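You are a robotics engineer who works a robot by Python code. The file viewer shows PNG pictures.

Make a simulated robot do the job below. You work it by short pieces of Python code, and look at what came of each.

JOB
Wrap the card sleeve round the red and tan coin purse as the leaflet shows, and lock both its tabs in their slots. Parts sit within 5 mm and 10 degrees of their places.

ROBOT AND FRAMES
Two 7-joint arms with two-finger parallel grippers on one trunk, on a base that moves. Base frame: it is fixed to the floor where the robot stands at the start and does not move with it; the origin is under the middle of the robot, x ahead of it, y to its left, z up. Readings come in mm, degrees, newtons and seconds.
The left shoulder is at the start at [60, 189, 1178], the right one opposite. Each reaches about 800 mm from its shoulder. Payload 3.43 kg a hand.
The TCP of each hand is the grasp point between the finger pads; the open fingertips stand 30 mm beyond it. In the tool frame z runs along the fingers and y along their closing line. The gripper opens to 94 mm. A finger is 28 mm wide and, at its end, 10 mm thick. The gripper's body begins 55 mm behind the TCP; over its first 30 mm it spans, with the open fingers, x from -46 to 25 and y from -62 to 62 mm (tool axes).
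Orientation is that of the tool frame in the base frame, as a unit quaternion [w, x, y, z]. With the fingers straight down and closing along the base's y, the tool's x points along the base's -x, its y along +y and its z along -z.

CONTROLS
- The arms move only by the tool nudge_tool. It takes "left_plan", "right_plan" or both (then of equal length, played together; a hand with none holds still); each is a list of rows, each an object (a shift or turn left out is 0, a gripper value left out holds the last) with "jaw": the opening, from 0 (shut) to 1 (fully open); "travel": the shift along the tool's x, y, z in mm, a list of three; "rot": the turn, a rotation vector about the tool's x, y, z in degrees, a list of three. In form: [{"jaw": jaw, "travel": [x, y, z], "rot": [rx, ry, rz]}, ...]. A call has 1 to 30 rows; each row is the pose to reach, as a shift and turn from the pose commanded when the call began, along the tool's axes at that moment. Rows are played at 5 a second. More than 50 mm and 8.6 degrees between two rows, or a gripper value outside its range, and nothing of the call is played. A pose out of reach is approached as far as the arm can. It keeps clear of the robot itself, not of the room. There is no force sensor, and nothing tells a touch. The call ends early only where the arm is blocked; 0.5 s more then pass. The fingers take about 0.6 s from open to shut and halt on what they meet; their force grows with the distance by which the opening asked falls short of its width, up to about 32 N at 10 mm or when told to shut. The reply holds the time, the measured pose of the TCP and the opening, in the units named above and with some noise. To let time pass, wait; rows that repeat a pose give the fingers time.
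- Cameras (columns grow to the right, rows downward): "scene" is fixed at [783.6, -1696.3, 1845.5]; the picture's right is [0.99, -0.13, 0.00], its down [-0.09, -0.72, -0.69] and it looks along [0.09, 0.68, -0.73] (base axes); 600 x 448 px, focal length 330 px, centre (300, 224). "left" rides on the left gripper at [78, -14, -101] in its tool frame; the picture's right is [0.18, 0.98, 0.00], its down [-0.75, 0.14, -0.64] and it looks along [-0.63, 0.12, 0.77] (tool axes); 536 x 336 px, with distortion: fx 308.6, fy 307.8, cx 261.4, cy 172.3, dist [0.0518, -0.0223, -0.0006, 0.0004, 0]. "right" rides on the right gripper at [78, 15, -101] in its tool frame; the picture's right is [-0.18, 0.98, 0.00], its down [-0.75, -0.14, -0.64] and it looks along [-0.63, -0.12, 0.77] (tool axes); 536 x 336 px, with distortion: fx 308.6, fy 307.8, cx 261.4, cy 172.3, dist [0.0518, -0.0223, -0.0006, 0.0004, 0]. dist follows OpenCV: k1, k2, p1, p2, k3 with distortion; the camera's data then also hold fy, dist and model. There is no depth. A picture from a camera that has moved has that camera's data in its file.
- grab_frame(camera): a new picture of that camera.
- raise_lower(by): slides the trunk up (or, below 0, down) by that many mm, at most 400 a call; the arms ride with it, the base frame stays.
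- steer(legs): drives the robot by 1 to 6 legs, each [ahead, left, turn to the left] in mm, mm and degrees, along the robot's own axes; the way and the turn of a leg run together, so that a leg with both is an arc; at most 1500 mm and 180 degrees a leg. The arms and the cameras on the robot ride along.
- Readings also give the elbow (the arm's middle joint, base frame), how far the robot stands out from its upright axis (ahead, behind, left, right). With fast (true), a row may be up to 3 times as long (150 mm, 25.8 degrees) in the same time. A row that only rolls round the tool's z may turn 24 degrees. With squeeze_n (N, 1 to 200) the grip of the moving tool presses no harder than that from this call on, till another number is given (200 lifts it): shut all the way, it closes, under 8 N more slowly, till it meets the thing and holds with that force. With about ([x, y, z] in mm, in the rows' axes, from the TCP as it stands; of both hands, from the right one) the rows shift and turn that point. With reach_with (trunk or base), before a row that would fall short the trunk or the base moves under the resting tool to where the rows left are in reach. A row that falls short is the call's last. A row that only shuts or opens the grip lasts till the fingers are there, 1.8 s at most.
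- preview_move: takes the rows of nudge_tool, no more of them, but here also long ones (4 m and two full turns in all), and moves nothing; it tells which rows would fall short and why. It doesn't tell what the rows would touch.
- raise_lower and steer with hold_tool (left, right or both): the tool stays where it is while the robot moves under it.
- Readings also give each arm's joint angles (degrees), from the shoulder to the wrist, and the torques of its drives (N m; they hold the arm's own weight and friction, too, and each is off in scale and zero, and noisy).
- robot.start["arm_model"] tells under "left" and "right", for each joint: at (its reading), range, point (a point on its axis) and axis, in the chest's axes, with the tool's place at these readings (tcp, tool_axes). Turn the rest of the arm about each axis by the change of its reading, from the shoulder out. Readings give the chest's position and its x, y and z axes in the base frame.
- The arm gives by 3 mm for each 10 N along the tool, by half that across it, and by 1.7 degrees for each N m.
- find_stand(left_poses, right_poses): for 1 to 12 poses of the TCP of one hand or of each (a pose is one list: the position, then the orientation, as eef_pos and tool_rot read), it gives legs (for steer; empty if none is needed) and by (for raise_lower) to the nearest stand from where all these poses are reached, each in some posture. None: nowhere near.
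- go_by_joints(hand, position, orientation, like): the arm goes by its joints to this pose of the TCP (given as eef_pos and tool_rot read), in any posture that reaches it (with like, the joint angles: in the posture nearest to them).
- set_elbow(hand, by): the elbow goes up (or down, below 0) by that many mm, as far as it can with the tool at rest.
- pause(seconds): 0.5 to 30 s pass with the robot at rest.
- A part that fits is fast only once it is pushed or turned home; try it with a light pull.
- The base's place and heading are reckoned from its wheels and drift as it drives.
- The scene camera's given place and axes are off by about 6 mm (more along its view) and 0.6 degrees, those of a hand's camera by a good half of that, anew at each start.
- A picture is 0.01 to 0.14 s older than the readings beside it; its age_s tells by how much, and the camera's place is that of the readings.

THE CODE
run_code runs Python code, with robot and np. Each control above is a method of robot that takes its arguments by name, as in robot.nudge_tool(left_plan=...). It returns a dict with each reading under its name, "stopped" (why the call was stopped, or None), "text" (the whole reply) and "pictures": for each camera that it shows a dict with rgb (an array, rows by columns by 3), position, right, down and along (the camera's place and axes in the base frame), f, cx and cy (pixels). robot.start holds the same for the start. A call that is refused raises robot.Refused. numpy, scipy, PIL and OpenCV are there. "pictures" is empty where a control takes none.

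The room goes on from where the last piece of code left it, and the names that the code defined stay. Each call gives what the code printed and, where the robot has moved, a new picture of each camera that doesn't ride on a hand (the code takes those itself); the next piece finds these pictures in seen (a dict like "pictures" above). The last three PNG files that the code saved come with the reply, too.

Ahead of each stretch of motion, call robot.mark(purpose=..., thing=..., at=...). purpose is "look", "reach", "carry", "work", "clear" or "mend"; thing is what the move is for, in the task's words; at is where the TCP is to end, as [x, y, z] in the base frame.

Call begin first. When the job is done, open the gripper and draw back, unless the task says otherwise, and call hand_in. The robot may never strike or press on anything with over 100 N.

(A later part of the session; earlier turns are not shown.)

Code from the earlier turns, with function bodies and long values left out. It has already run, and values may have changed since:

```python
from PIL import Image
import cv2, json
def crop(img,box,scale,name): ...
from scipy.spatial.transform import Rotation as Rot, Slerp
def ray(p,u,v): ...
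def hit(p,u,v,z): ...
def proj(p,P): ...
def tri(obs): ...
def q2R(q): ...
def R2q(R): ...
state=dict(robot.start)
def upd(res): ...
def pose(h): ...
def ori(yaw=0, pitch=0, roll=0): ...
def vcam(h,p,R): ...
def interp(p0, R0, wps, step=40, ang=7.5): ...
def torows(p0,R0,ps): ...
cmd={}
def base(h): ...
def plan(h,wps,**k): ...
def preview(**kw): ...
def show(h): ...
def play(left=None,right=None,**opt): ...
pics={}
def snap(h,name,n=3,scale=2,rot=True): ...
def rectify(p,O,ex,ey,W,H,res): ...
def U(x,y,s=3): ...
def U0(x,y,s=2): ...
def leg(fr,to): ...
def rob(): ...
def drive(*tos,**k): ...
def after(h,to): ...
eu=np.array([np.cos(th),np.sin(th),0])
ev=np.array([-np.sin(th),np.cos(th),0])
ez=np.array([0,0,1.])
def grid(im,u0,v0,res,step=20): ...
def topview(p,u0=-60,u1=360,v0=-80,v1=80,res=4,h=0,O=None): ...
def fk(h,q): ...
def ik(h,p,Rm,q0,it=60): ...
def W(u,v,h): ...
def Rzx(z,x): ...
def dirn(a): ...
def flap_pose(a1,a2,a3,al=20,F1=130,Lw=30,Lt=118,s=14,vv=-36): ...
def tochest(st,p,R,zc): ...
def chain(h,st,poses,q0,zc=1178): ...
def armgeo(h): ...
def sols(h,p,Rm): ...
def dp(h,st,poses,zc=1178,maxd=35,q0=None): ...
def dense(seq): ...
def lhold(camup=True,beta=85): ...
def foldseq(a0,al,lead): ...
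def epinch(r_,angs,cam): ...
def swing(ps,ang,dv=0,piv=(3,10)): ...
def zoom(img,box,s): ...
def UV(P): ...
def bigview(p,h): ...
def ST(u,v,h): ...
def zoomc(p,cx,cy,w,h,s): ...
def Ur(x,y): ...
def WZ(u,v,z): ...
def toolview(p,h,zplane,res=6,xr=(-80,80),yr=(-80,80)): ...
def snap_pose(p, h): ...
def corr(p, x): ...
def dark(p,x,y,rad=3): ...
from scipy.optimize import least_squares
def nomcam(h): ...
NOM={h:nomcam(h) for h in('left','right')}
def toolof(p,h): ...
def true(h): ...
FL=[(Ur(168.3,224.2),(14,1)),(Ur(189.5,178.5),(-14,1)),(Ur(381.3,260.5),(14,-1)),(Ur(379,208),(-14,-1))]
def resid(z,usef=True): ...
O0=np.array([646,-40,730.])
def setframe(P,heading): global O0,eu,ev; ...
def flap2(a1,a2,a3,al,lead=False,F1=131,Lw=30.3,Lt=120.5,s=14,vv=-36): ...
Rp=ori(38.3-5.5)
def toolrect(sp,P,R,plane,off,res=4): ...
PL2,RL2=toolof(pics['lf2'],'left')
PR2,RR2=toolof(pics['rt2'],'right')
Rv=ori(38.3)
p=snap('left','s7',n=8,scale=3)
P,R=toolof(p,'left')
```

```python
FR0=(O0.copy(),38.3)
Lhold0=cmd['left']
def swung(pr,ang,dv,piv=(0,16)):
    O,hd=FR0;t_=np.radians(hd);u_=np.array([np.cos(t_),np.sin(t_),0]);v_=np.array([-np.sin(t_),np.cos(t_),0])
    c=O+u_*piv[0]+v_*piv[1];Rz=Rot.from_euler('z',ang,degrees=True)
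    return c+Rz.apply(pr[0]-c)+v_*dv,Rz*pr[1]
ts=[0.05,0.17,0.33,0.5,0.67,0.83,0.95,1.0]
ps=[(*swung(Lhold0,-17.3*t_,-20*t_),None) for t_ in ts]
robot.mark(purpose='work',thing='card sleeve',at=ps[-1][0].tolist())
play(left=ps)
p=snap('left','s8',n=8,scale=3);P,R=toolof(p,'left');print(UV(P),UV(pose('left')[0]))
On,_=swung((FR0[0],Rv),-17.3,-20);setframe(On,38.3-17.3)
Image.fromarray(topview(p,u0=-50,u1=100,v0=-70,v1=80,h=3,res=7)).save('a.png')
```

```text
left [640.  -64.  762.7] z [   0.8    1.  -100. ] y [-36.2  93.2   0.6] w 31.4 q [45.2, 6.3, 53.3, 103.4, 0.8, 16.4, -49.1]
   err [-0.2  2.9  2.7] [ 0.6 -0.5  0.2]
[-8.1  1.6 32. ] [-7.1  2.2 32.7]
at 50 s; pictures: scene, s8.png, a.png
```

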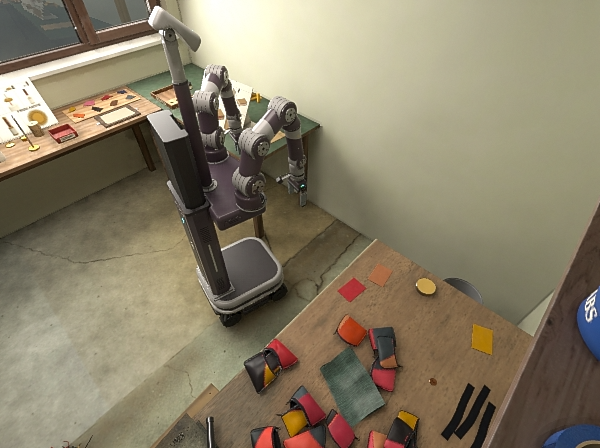

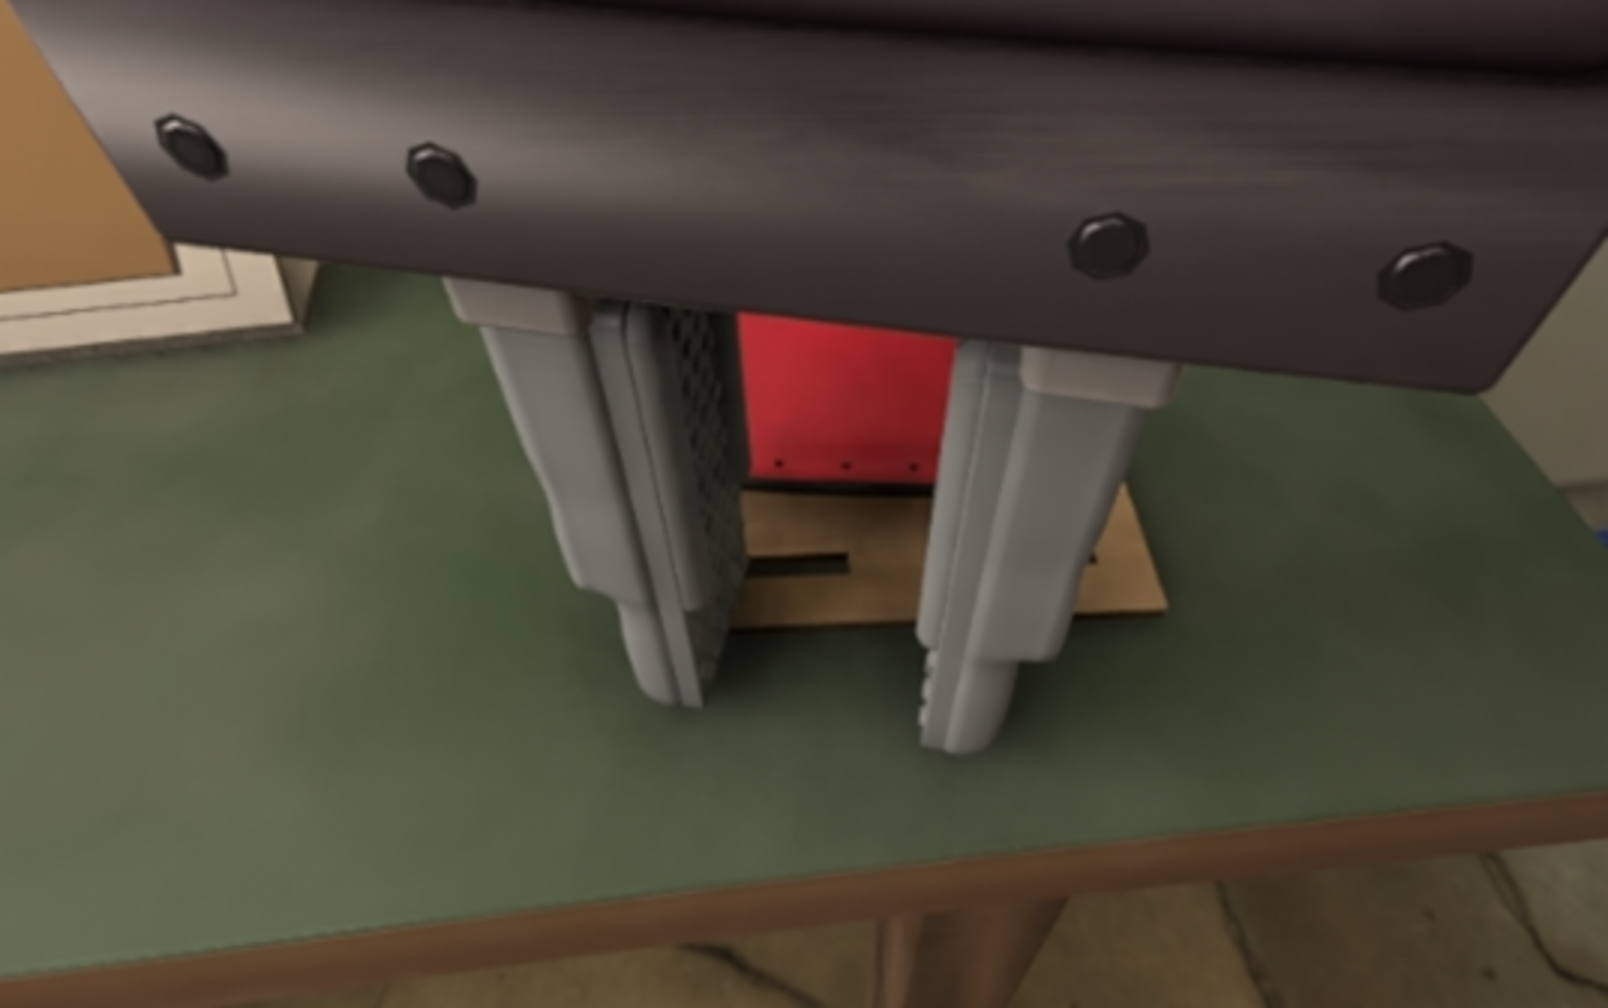

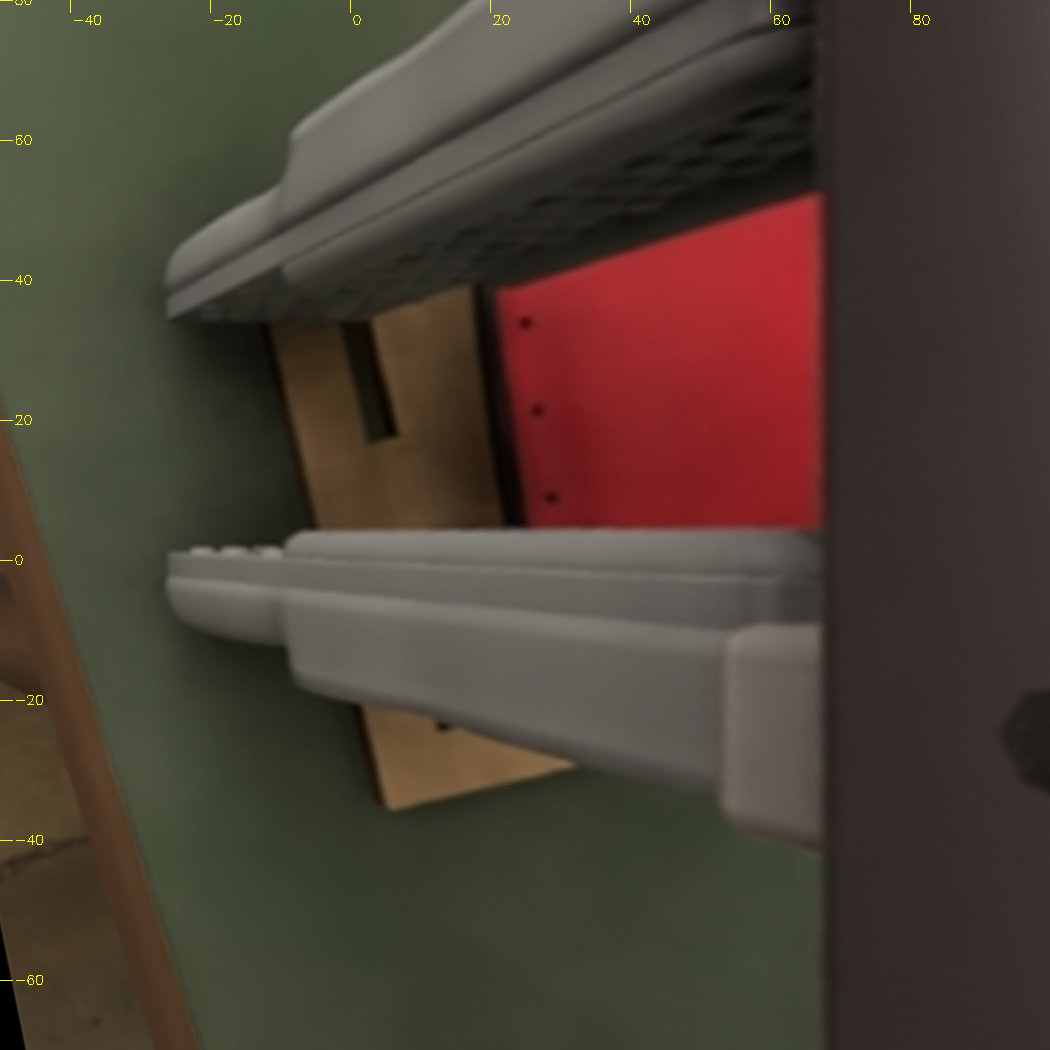

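```python
from scipy.ndimage import map_coordinates
LIP=-3.8;HW=42.5;SL=(6.0,10.6);SV=(9.2,33.0)
def edges(umax=120):
    E=[]
    for v in np.arange(-40,40.1,2): E.append((LIP,v,-1,0))
    for u in np.arange(0,umax,2): E.append((u,-HW,0,-1))
    for u in np.arange(0,16,2): E.append((u,HW,0,1))
    for s_ in(1,-1):
        for v in np.arange(SV[0]+2,SV[1]-1,2): E+= [(SL[0],s_*v,1,0),(SL[1],s_*v,-1,0)]
        for u in(7.5,8.3,9.1): E+=[(u,s_*SV[0],0,s_),(u,s_*SV[1],0,-s_)]
    return np.array(E)
def fitsleeve(p,h=3,rng=(6,3,1.8),verbose=True,E=None):
    im=p['rgb'].astype(float);E=edges() if E is None else E
    hd=np.degrees(np.arctan2(eu[1],eu[0]))
    for rg in rng:
        ts=np.arange(-rg,rg+.01,0.1);rows=[];rhs=[]
        for u,v,nu,nv in E:
            px=proj(p,[W(u+nu*t_,v+nv*t_,h) for t_ in ts])
            if px.min()<2 or px[:,0].max()>533 or px[:,1].max()>333: continue
            c=np.stack([map_coordinates(im[...,k],[px[:,1],px[:,0]],order=1) for k in range(3)],1)
            r_=c[:,0];gd=r_[:-8]-r_[8:];i=gd.argmax();a=c[max(i-3,0)];b=c[min(i+11,len(c)-1)]
            if not(1.15<a[0]/a[1]<1.6 and a[0]/a[2]>1.6 and b[0]<0.7*a[0] and (b[2]/b[1]<0.86 or b[0]<30)): continue
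            w=np.clip(gd-0.6*gd[i],0,None);w[np.abs(np.arange(len(w))-i)>10]=0;t_=(w*(ts[:-8]+0.4)).sum()/w.sum()
            rows.append([nu,nv,(-v*nu+u*nv)*np.pi/180]);rhs.append(t_)
        A_=np.array(rows);b_=np.array(rhs);s_=least_squares(lambda x:A_@x-b_,np.zeros(3),loss='cauchy',f_scale=0.4)
        hd+=s_.x[2];setframe(W(s_.x[0],s_.x[1],0),hd)
    if verbose: print('sleeve',O0,round(hd,2),'n',len(b_),'med res',np.median(np.abs(s_.fun)).round(2))
    return O0.copy(),hd
def outline(im,u0,v1,res):
    def P_(u,v): return (int(round((u-u0)*res)),int(round((v1-v)*res)))
    cv2.rectangle(im,P_(LIP,HW),P_(310,-HW),(0,255,255),1)
    for s_ in(1,-1): cv2.rectangle(im,P_(SL[0],s_*SV[0]),P_(SL[1],s_*SV[1]),(0,255,255),1)
    return im
setframe(*FR0);FRa=fitsleeve(pics['s6']);FRa2=fitsleeve(pics['s7'])
setframe(On,21);c=W(5.3,-35.6,0);setframe(c,35);setframe(W(-LIP,HW,0),35)
FR1=fitsleeve(pics['s8'])
Image.fromarray(outline(topview(pics['s8'],u0=-50,u1=100,v0=-70,v1=80,h=3,res=7),-50,80,7)).save('a.png')
print(UV(cmd['left'][0]))
```

```text
sleeve [646.9 -62.1 730. ] 38.25 n 165 med res 0.08
sleeve [647.7 -61.8 730. ] 38.26 n 93 med res 0.06
sleeve [651.9 -74.  730. ] 34.7 n 56 med res 0.05
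[-5.6 12.5 30. ]
at 50 s; pictures: a.png
```

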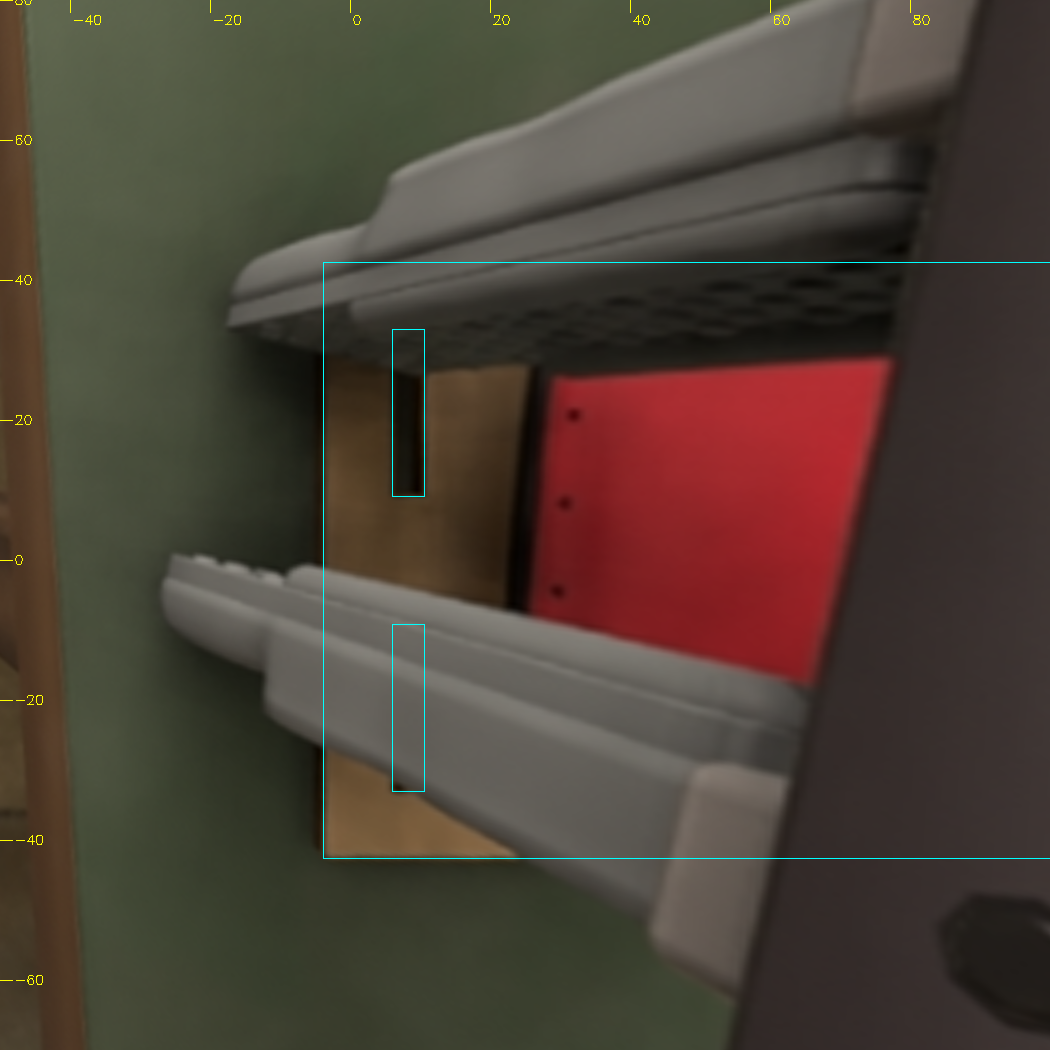

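```python
Rs=ori(34.7);P0,R0=cmd['left']
robot.mark(purpose='mend',thing='card sleeve',at=W(1,1.5,31.3).tolist())
play(left=[(P0+ez*9,R0,None),(W(-4,8,44),ori(27),None),(W(0,1.5,44),ori(33.5),1.0),(W(0,1.5,42),Rs,1.0),(W(0,1.5,40),Rs,1.0)])
p=snap('left','s9',n=6,scale=3);FR1=fitsleeve(p);print(UV(toolof(p,'left')[0]),UV(cmd['left'][0]))
Image.fromarray(outline(topview(p,u0=-50,u1=100,v0=-70,v1=80,h=3,res=7),-50,80,7)).save('a.png')
```

```text
left [652.1 -72.6 769.8] z [  -0.8    0.4 -100. ] y [-57.1  82.1   0.8] w 94.1 q [42.2, 5.2, 52.6, 104.4, -1.1, 17.8, -30.7]
   err [ 1.1  0.1 -0.2] [0.2 0.4 0.1]
sleeve [652.8 -73.7 730. ] 34.46 n 147 med res 0.08
[-0.9  2.8 39.5] [-1.   1.8 40. ]
at 51 s; pictures: scene, s9.png, a.png
```

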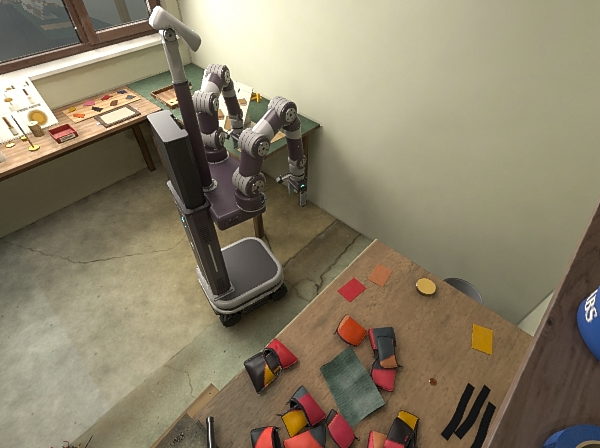

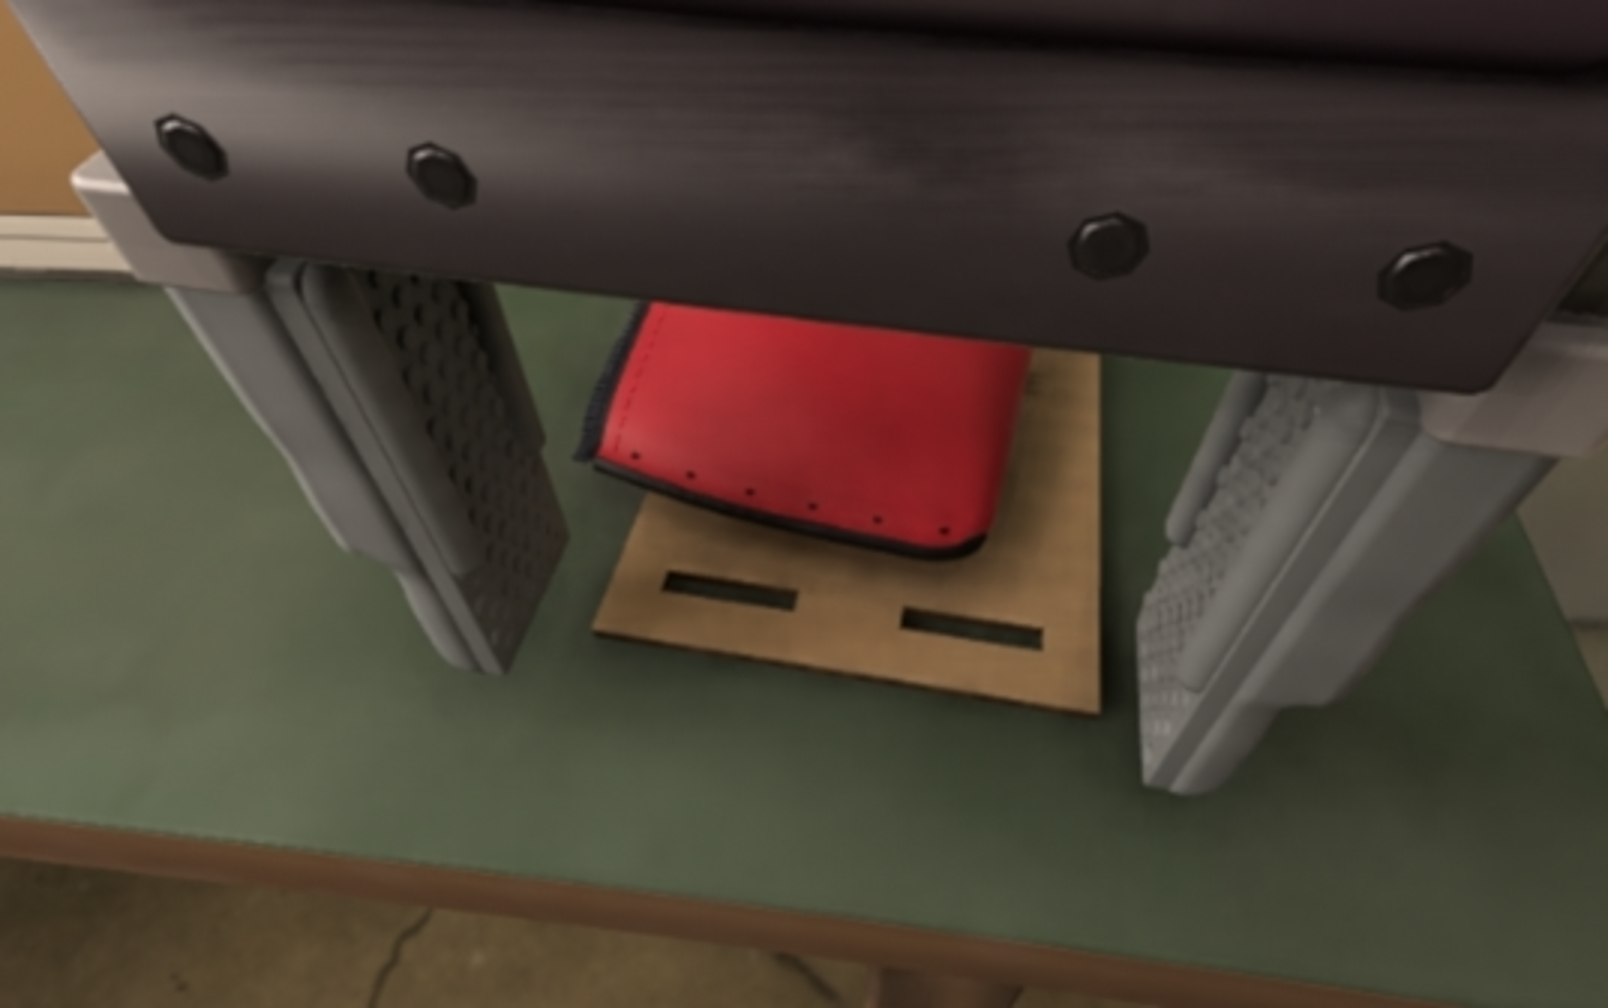

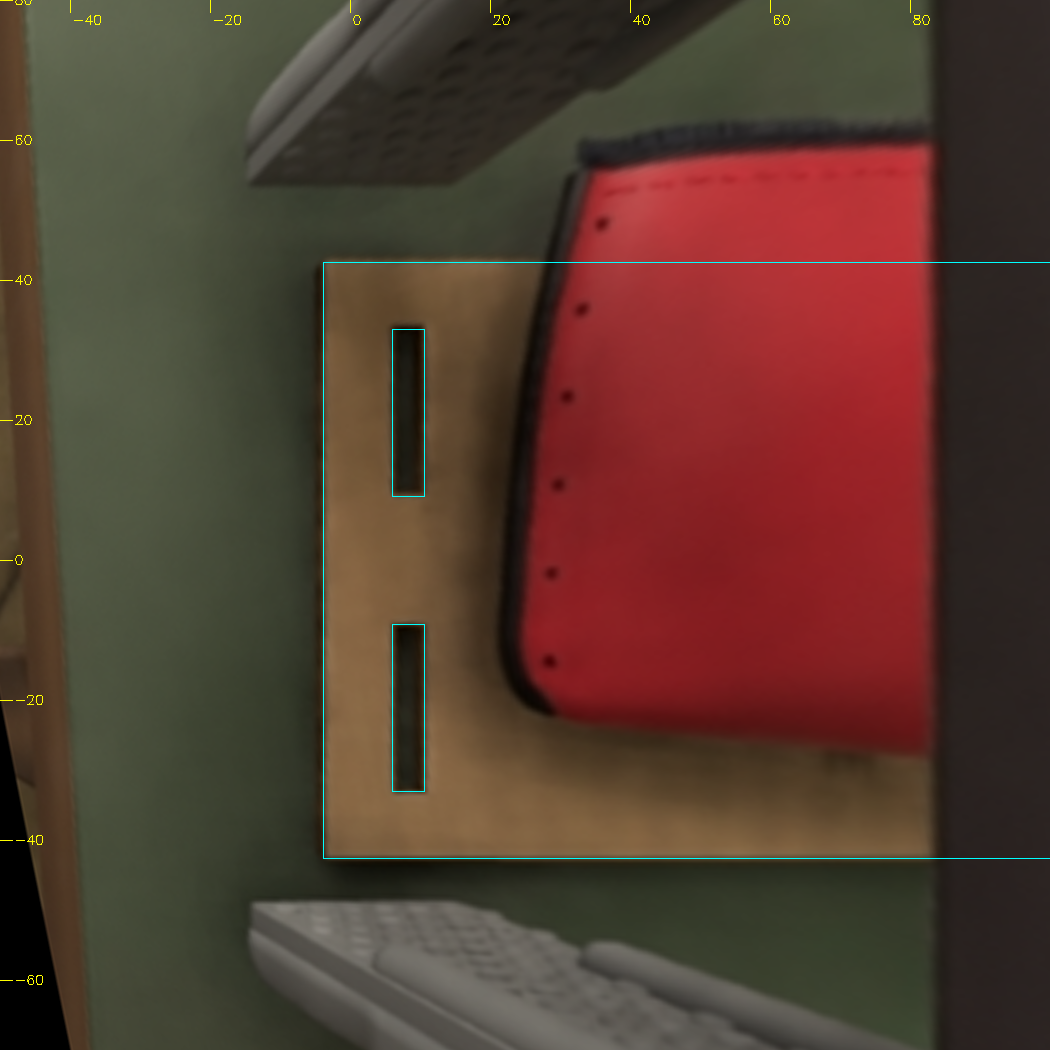

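```python
def inframe(P,F):
    t_=np.radians(F[1]);d=np.array(P)-F[0];return np.array([d[0]*np.cos(t_)+d[1]*np.sin(t_),-d[0]*np.sin(t_)+d[1]*np.cos(t_),d[2]])
def frompt(q,F):
    return F[0]+Rot.from_euler('z',F[1],degrees=True).apply(q)
for k,pts_ in (('s6',[(1508,533),(1606,828)]),('s9',[(1520,520),(1606,715)]),('s8',[(1480,398),(1606,545)]),('s1',[(1415,455),(1606,895)]),('s3',[(1522,362),(1606,510)])):
    print(k,[inframe(hit(pics[k],*U(*x),730),FRa)[:2].round(1).tolist() for x in pts_])
FT=(frompt([-4.8,-19,0],FRa),FRa[1]-17.5)
print('pinch corner',inframe(frompt([288,-33.5,0],FT),FRa),'lip corners',inframe(frompt([-3.8,-42.5,0],FT),FRa),inframe(frompt([-3.8,42.5,0],FT),FRa))
Rs=ori(FR1[1]);g=np.array([4,1.0,31.3])
play(left=plan('left',[(frompt(g,FR1),Rs,1.0,2)]))
play(left=[(frompt(g,FR1),Rs,0.0)],squeeze_n=8)
p=snap('left','s10',n=4,scale=3);FR1b=fitsleeve(p);print(UV(toolof(p,'left')[0]))
```

```text
s6 [[84.0, -137.7], [9.2, -136.1]]
s9 [[42.7, -135.8], [2.8, -135.2]]
s8 [[33.7, -134.8], [-3.4, -135.3]]
s1 [[328.0, -139.2], [102.6, -140.3]]
s3 [[164.9, -137.9], [122.6, -137.6]]
pinch corner [ 259.8 -137.6    0. ] lip corners [-21.2 -58.4   0. ] [ 4.4 22.7  0. ]
left [655.9 -70.  759.3] z [  -0.5    0.3 -100. ] y [-57.1  82.1   0.5] w 94.1 q [41.6, 7.1, 53.0, 102.9, -1.1, 16.9, -30.3]
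   err [ 0.3  0.6 -2. ] [0.2 0.3 0.3]
left [655.8 -70.3 759.1] z [   0.1   -0.2 -100. ] y [-56.9  82.2  -0.2] w 83.8 q [41.9, 7.2, 53.0, 102.9, 0.0, 17.0, -31.6]
   err [ 0.2  0.3 -2.2] [-0.1 -0.   0.2]
sleeve [653.  -73.7 730. ] 34.39 n 135 med res 0.08
[ 3.5  1.6 29.6]
at 54 s; pictures: scene, s10.png
```

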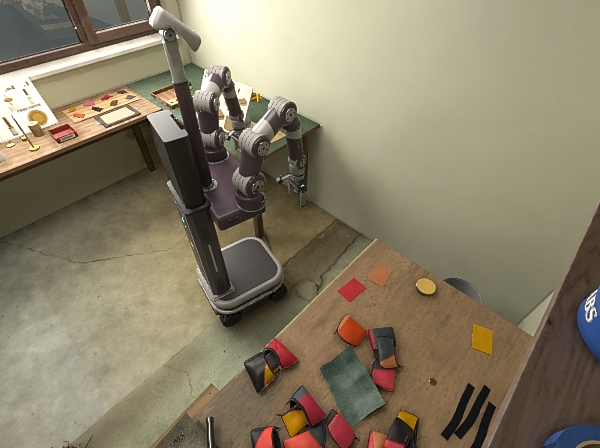

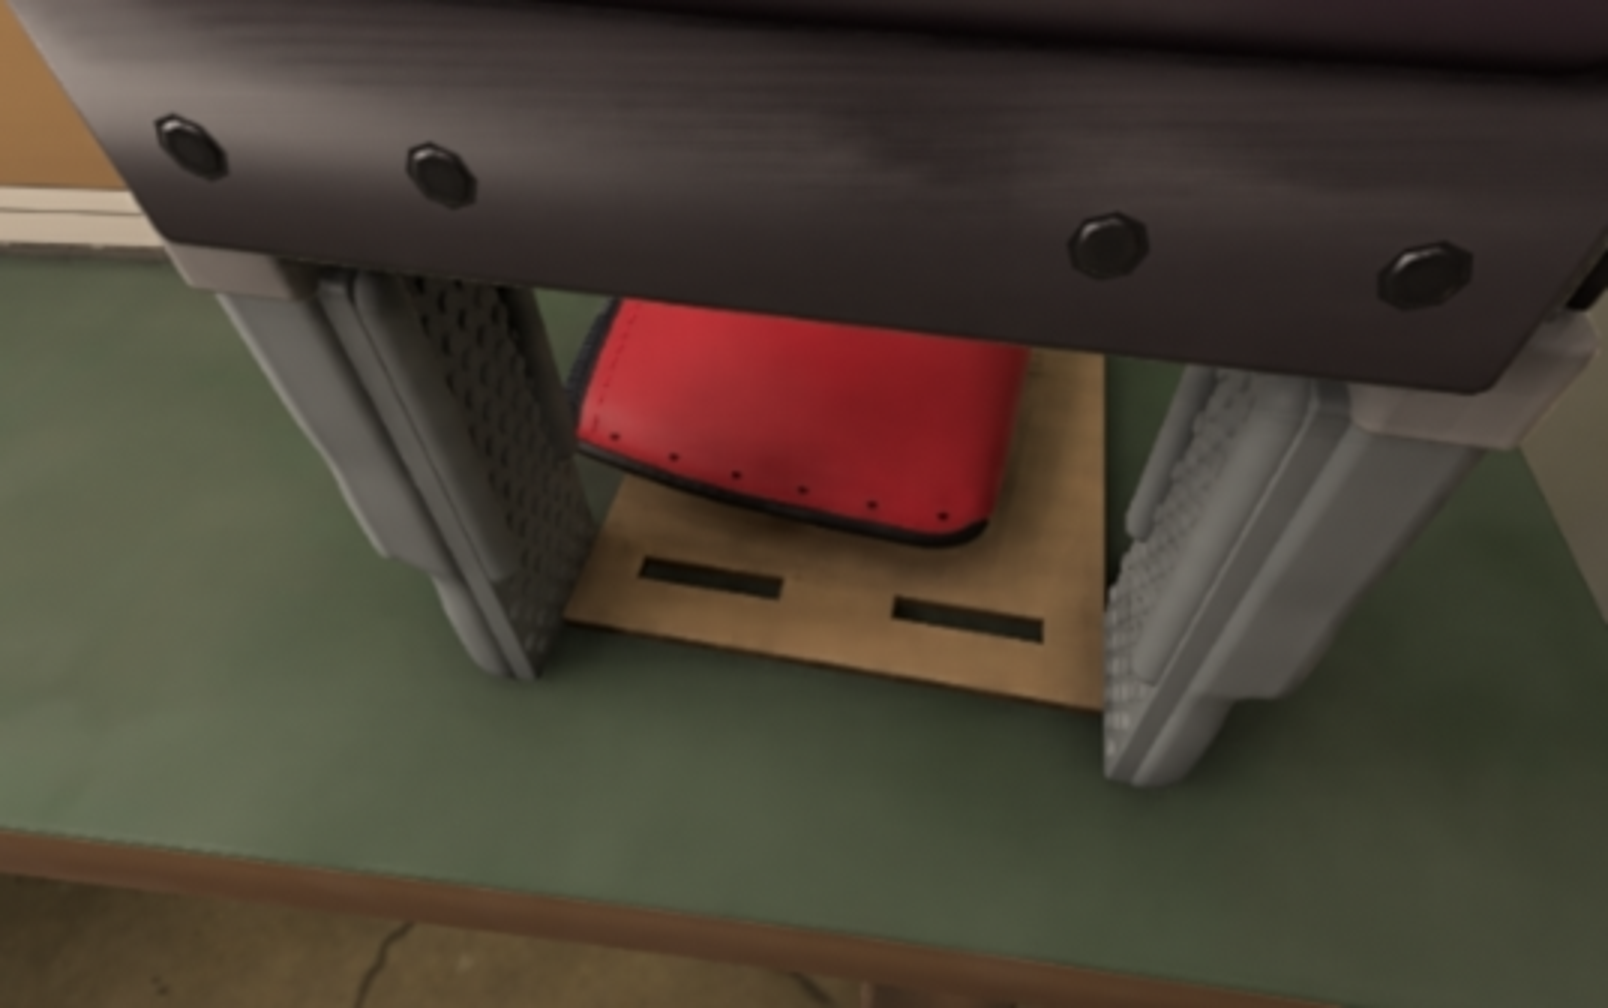

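```python
FT=(frompt([-2,-26.5,0],FRa),FRa[1]-17.5)
print('pinch corner',inframe(frompt([288,-33.5,0],FT),FRa))
def lerpF(F,G,t_): return (F[0]*(1-t_)+G[0]*t_,F[1]*(1-t_)+G[1]*t_)
g2=g+[0,0,0.7]
ps=[(frompt(g2,lerpF(FR1,FT,t_)),ori(lerpF(FR1,FT,t_)[1]),None) for t_ in(0.04,0.15,0.32,0.5,0.68,0.85,0.96,1.0)]
robot.mark(purpose='work',thing='card sleeve',at=ps[-1][0].tolist())
play(left=ps)
p=snap('left','s11',n=6,scale=3);setframe(*FT);FR2=fitsleeve(p);print(UV(toolof(p,'left')[0]),FT)
print('pinch corner',inframe(frompt([288,-33.5,0],FR2),FRa))
Image.fromarray(zoom(snap('scene','sc6',n=4)['rgb'],(215,90,335,190),9)).save('a.png')
```

```text
pinch corner [ 262.6 -145.1    0. ]
left [665. -81. 761.] z [  -0.4   -0.1 -100. ] y [-35.6  93.4   0.1] w 83.8 q [39.0, 6.5, 53.2, 104.2, -1.0, 16.3, -41.6]
   err [-0.1  0.8 -1. ] [-0.   0.2  0.1]
sleeve [662.  -83.7 730. ] 20.67 n 131 med res 0.06
[ 4.   1.4 28.9] (array([661.7, -84.1, 730. ]), np.float64(20.75427929077319))
pinch corner [ 262.8 -145.3    0. ]
at 55 s; pictures: scene, s11.png, sc6.png, a.png
```

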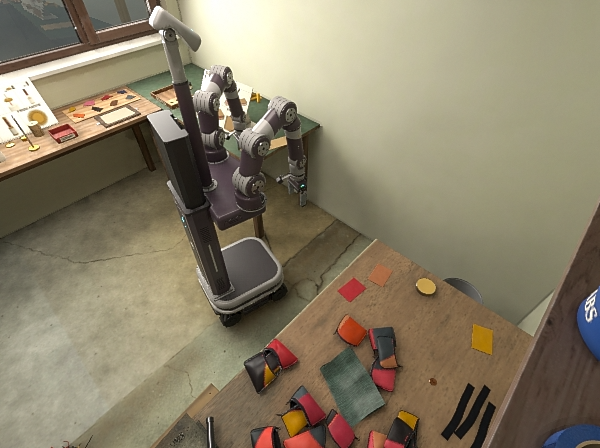

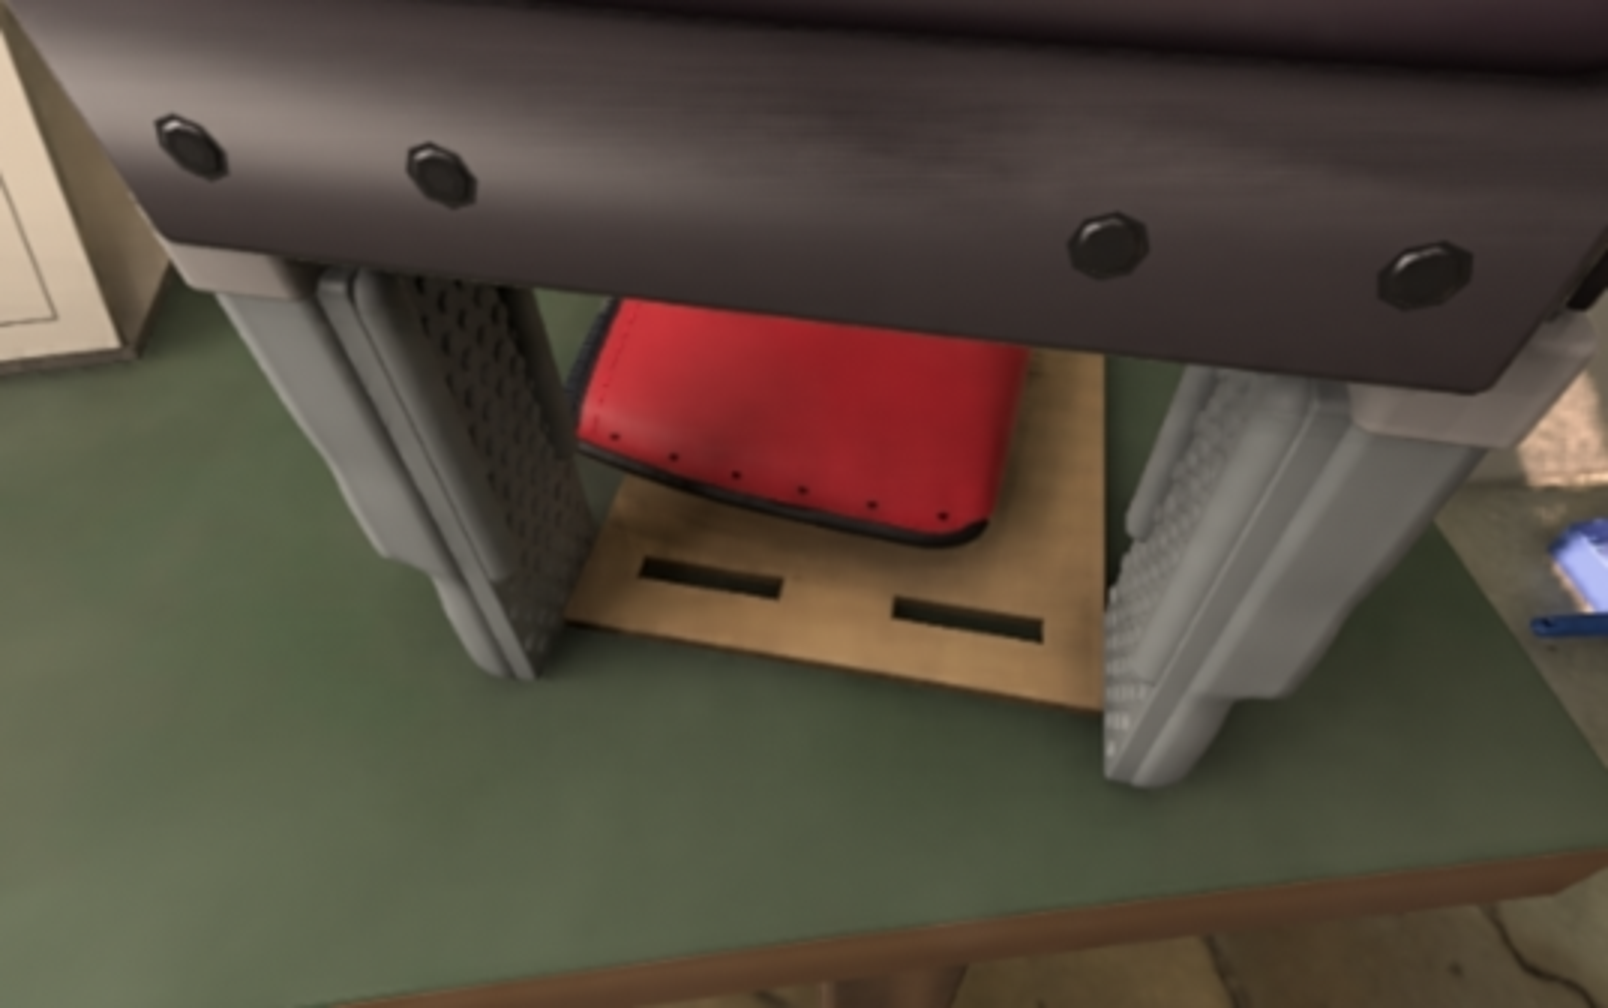

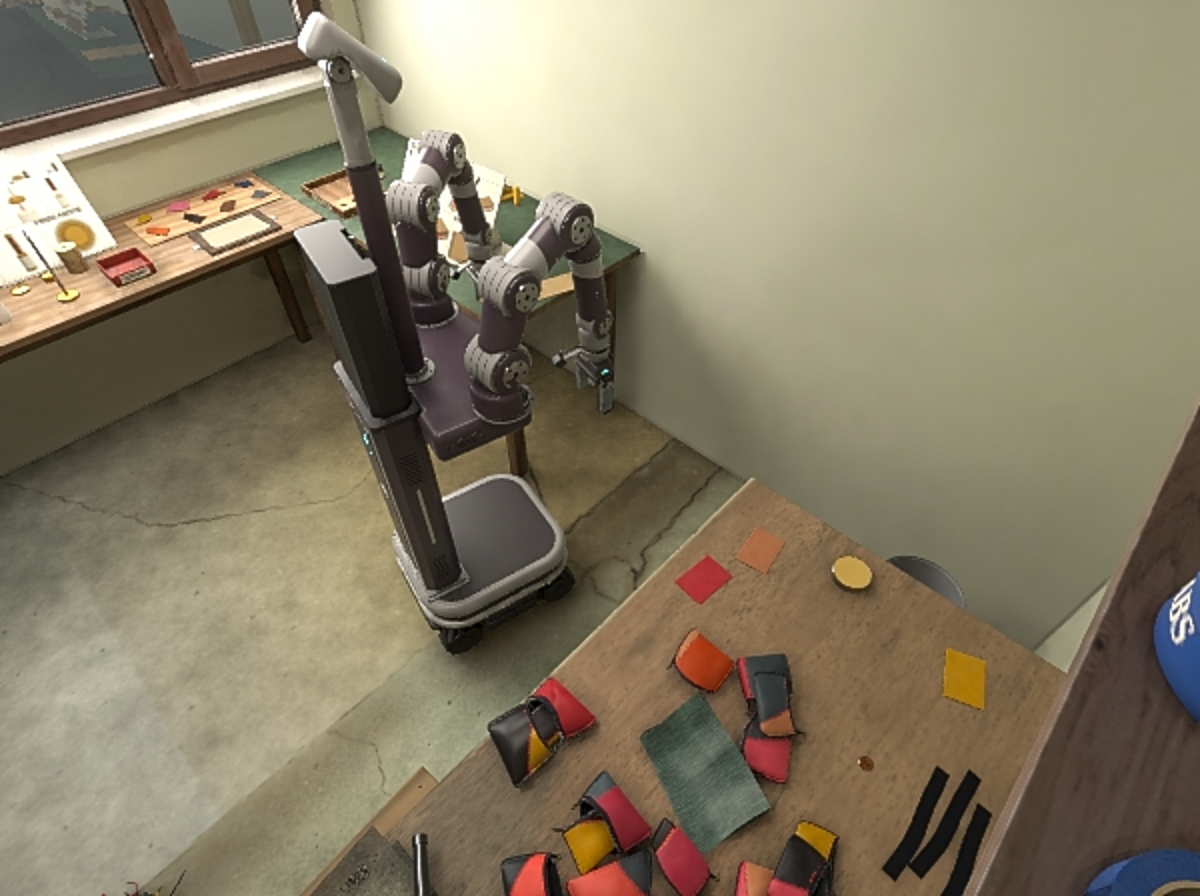

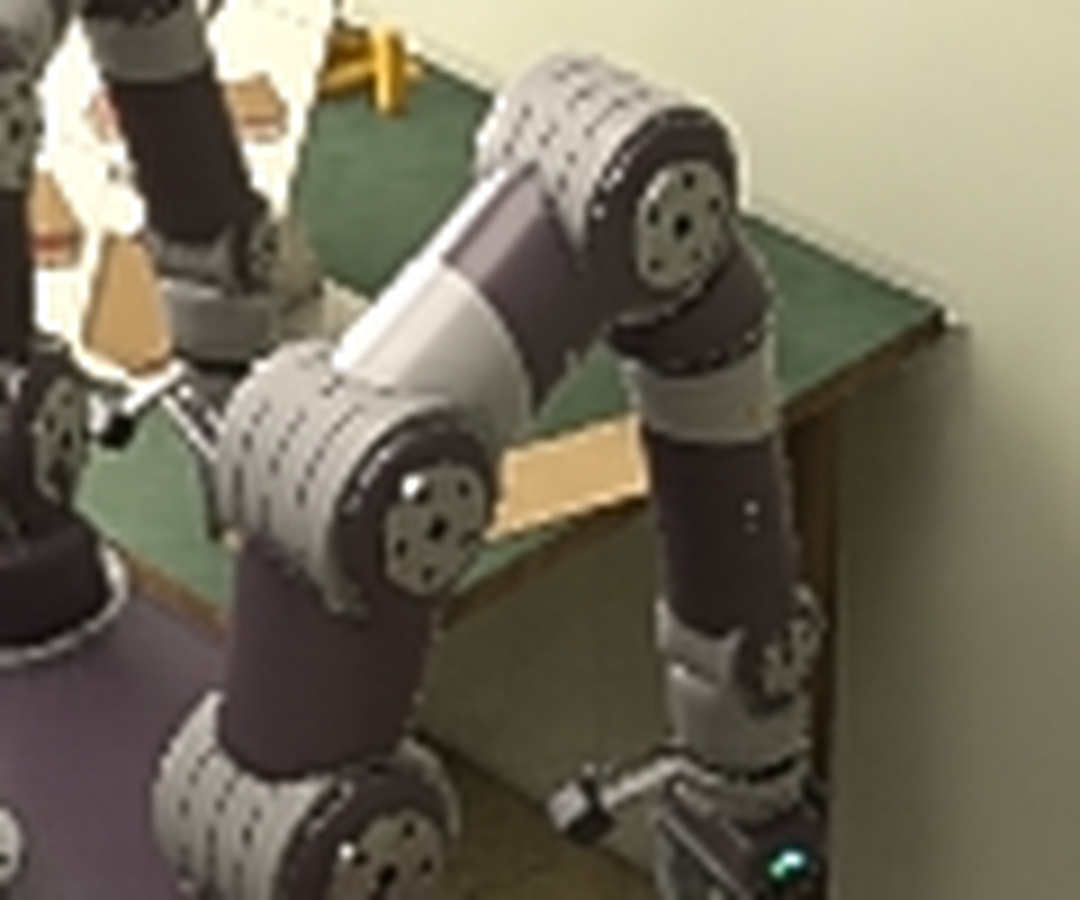

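```python
np.set_printoptions(precision=2,suppress=True)
FRt=[(Ur(170.5,243.3),(14,1)),(Ur(172.3,189.5),(-14,1)),(Ur(378.7,207.3),(14,-1)),(Ur(358,165),(-14,-1))]
XC={}
for h,F,w in(('left',FL,93.8),('right',FRt,94.1)):
    def rs_(z):
        c=corr(NOM[h],z[:6]);r_=[]
        for px,(xx,s_) in F: r_+=list((proj(c,[np.sign(xx)*z[6],s_*(w/2+1.2),30])[0]-px)/0.7)
        return np.r_[r_,z[:3]/np.array([3,3,5]),z[3:6]/0.35,(z[6]-13.7)/0.5]
    so=least_squares(rs_,np.r_[np.zeros(6),13.7]);XC[h]=so.x[:6];print(h,so.x,so.fun[:8],corr(NOM[h],so.x[:6])['position'])
np.set_printoptions(precision=1,suppress=True)
GE=dict(F1=131.0,Lw=30.3,Lt=120.5,t=3.0,al=26,sc=6.5,d=9.0)
def flapR(a1,a2,a3,du=0,dv=0,dh=0,g=None):
    g=GE if g is None else g
    a=a1+a2+a3;c=W(g['F1']+du,-HW+g['d']+dv,g['t']+dh)+g['Lw']*dirn(a1)+g['Lt']*dirn(a1+a2);f=dirn(a)
    al=np.radians(g['al']);R=Rzx(np.cos(al)*ev+np.sin(al)*f,-f)
    corner=c+g['sc']*f-g['t']/2*dirn(a+90)
    return corner-R.apply([13.7,0,30]),R
Pg,Rg=flapR(0,0,0)
ready=(Pg-Rg.apply([0,0,70])+ez*70,Rg)
st=tuple(rob());zc=state['chest position'][2]
Q,m=sols('right',*tochest(st,*ready,zc));print(np.c_[Q,m].round(0)[::2])
seq=[(a,0,0) for a in range(0,91,15)]+[(80,20,0),(68,42,0),(56,64,0),(45,85,0),(45,87,15),(45,88,30),(45,90,45),(45,90,60),(45,90,75),(48,90,88),(60,90,90),(75,90,90),(90,90,90)]
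b,qs=dp('right',st,[ready]+[flapR(*a) for a in seq],zc,maxd=40);print(b);print(qs.round(0))
```

```text
left [ 0.92  1.48  4.07 -0.09 -0.    0.08 13.41] [-0.29  0.33  0.18 -0.15  0.04 -0.54  0.13  0.47] [ 74.28 -12.9  -98.63]
right [ 0.29 -5.24  0.77  0.15 -0.07 -0.23 13.9 ] [-0.02  1.17 -0.   -1.77 -0.14 -1.23  0.21  1.65] [ 81.21  15.43 -96.85]
[[-32.  52.  82.   3. 143.  52. -65.   1.]
 [-32.  52.  82.   3. -37. -52. 115.   1.]
 [-32.  50.  73.  19. -34. -57. 110.  17.]
 [-32.  51.  62.  35. -32. -62. 106.  33.]
 [-32.  56.  47.  52. -31. -67. 103.  48.]
 [-32.  65.  23.  71. -30. -72. 100.  43.]]
11.469533681470551
[[ -32.   56.   47.   52.  -31.  -67.  103.]
 [ -36.   94.    7.   44.  -29.  -59.  106.]
 [ -36.   86.   16.   43.  -28.  -65.   92.]
 [ -36.   79.   25.   41.  -28.  -71.   78.]
 [ -37.   72.   34.   39.  -29.  -77.   65.]
 [ -38.   65.   43.   37.  -32.  -83.   52.]
 [ -40.   59.   52.   34.  -35.  -87.   38.]
 [ -41.   55.   60.   30.  -39.  -90.   24.]
 [ -41.   55.   60.   30.  -44.  -91.   15.]
 [ -41.   56.   60.   29.  -48.  -92.    6.]
 [ -41.   57.   60.   28.  -52.  -92.   -3.]
 [ -41.   58.   60.   27.  -56.  -91.  -13.]
 [ -40.   57.   55.   33.  -64.  -89.  -28.]
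 [ -40.   54.   58.   30.  -71.  -85.  -39.]
 [ -40.   49.   57.   36.  -76.  -79.  -53.]
 [ -40.   43.   63.   32.  -80.  -73.  -63.]
 [ -41.   37.   71.   28.  -83.  -66.  -72.]
 [ -42.   31.   70.   38.  -82.  -58.  -90.]
 [ -46.   34.   54.   64.  -69.  -53. -118.]
 [ -51.   27.   71.   54.  -59.  -46. -136.]
 [ -55.   27.   78.   49.  -43.  -43. -161.]]
at 55 s; pictures: none, as the robot has not moved
```

```python
q0=np.array(state['right_joint angles']);q1=qs[0]
Rc=Rot.from_euler('z',st[2],degrees=True);cp=np.array([st[0],st[1],zc])
box=np.array([[x,y,z] for x in(-46,25) for y in(-62,62) for z in(-55,-105)]+[[x,y,30] for x in(-14,14) for y in(-57,57)]+[[105,15,-110],[80,15,-85]])
for t_ in np.linspace(0,1,9):
    tp,Rm,pts_,_=fk('right',q0+(q1-q0)*t_);Pw=cp+Rc.apply(tp+box@Rm.T);q_=np.array([inframe(x,FRa) for x in Pw])
    print(round(t_,2),inframe(cp+Rc.apply(tp),FRa),'max v',q_[:,1].max().round(0),'min h',q_[:,2].min().round(0))
robot.mark(purpose='reach',thing='card sleeve',at=Pg.tolist())
res=upd(robot.go_by_joints(hand='right',position=ready[0].tolist(),orientation=R2q(ready[1]),like=[float(x) for x in q1]));print(res['stopped']);show('right');show('left');print(state['chest position'])
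cmd['right']=ready
p=snap('right','r1',n=8,scale=3,rot=False)
pc=corr(p,XC['right'])
Image.fromarray(outline(topview(pc,u0=150,u1=350,v0=-90,v1=70,h=3,res=6),150,70,6)).save('a.png')
```

```text
0.0 [ -75.9 -519.2   39.2] max v -453.0 min h 9.0
0.12 [  -4.6 -506.6   25.2] max v -440.0 min h -11.0
0.25 [  61.1 -483.4   17.9] max v -419.0 min h -26.0
0.38 [ 118.2 -450.8   17. ] max v -391.0 min h -35.0
0.5 [ 164.  -410.7   21.6] max v -352.0 min h -37.0
0.62 [ 196.2 -365.4   30.8] max v -309.0 min h -33.0
0.75 [ 213.7 -317.9   43.4] max v -267.0 min h -22.0
0.88 [ 216.1 -271.    57.8] max v -229.0 min h -5.0
1.0 [ 203.7 -227.8   72.7] max v -196.0 min h 11.0
None
right [ 948.  -115.1  800.5] z [ 9.2 99.6 -0.1] y [ -0.1   0.1 100. ] w 94.1 q [-32.5, 61.4, 30.0, 67.6, -29.5, -71.5, 100.1]
left [665.2 -80.7 760.7] z [  -0.8   -0.1 -100. ] y [-35.6  93.4   0.1] w 83.8 q [39.0, 5.8, 52.9, 104.5, -1.0, 16.9, -41.5]
[562.5, -529.7, 1005.3]
at 58 s; pictures: scene, r1.png, a.png
```

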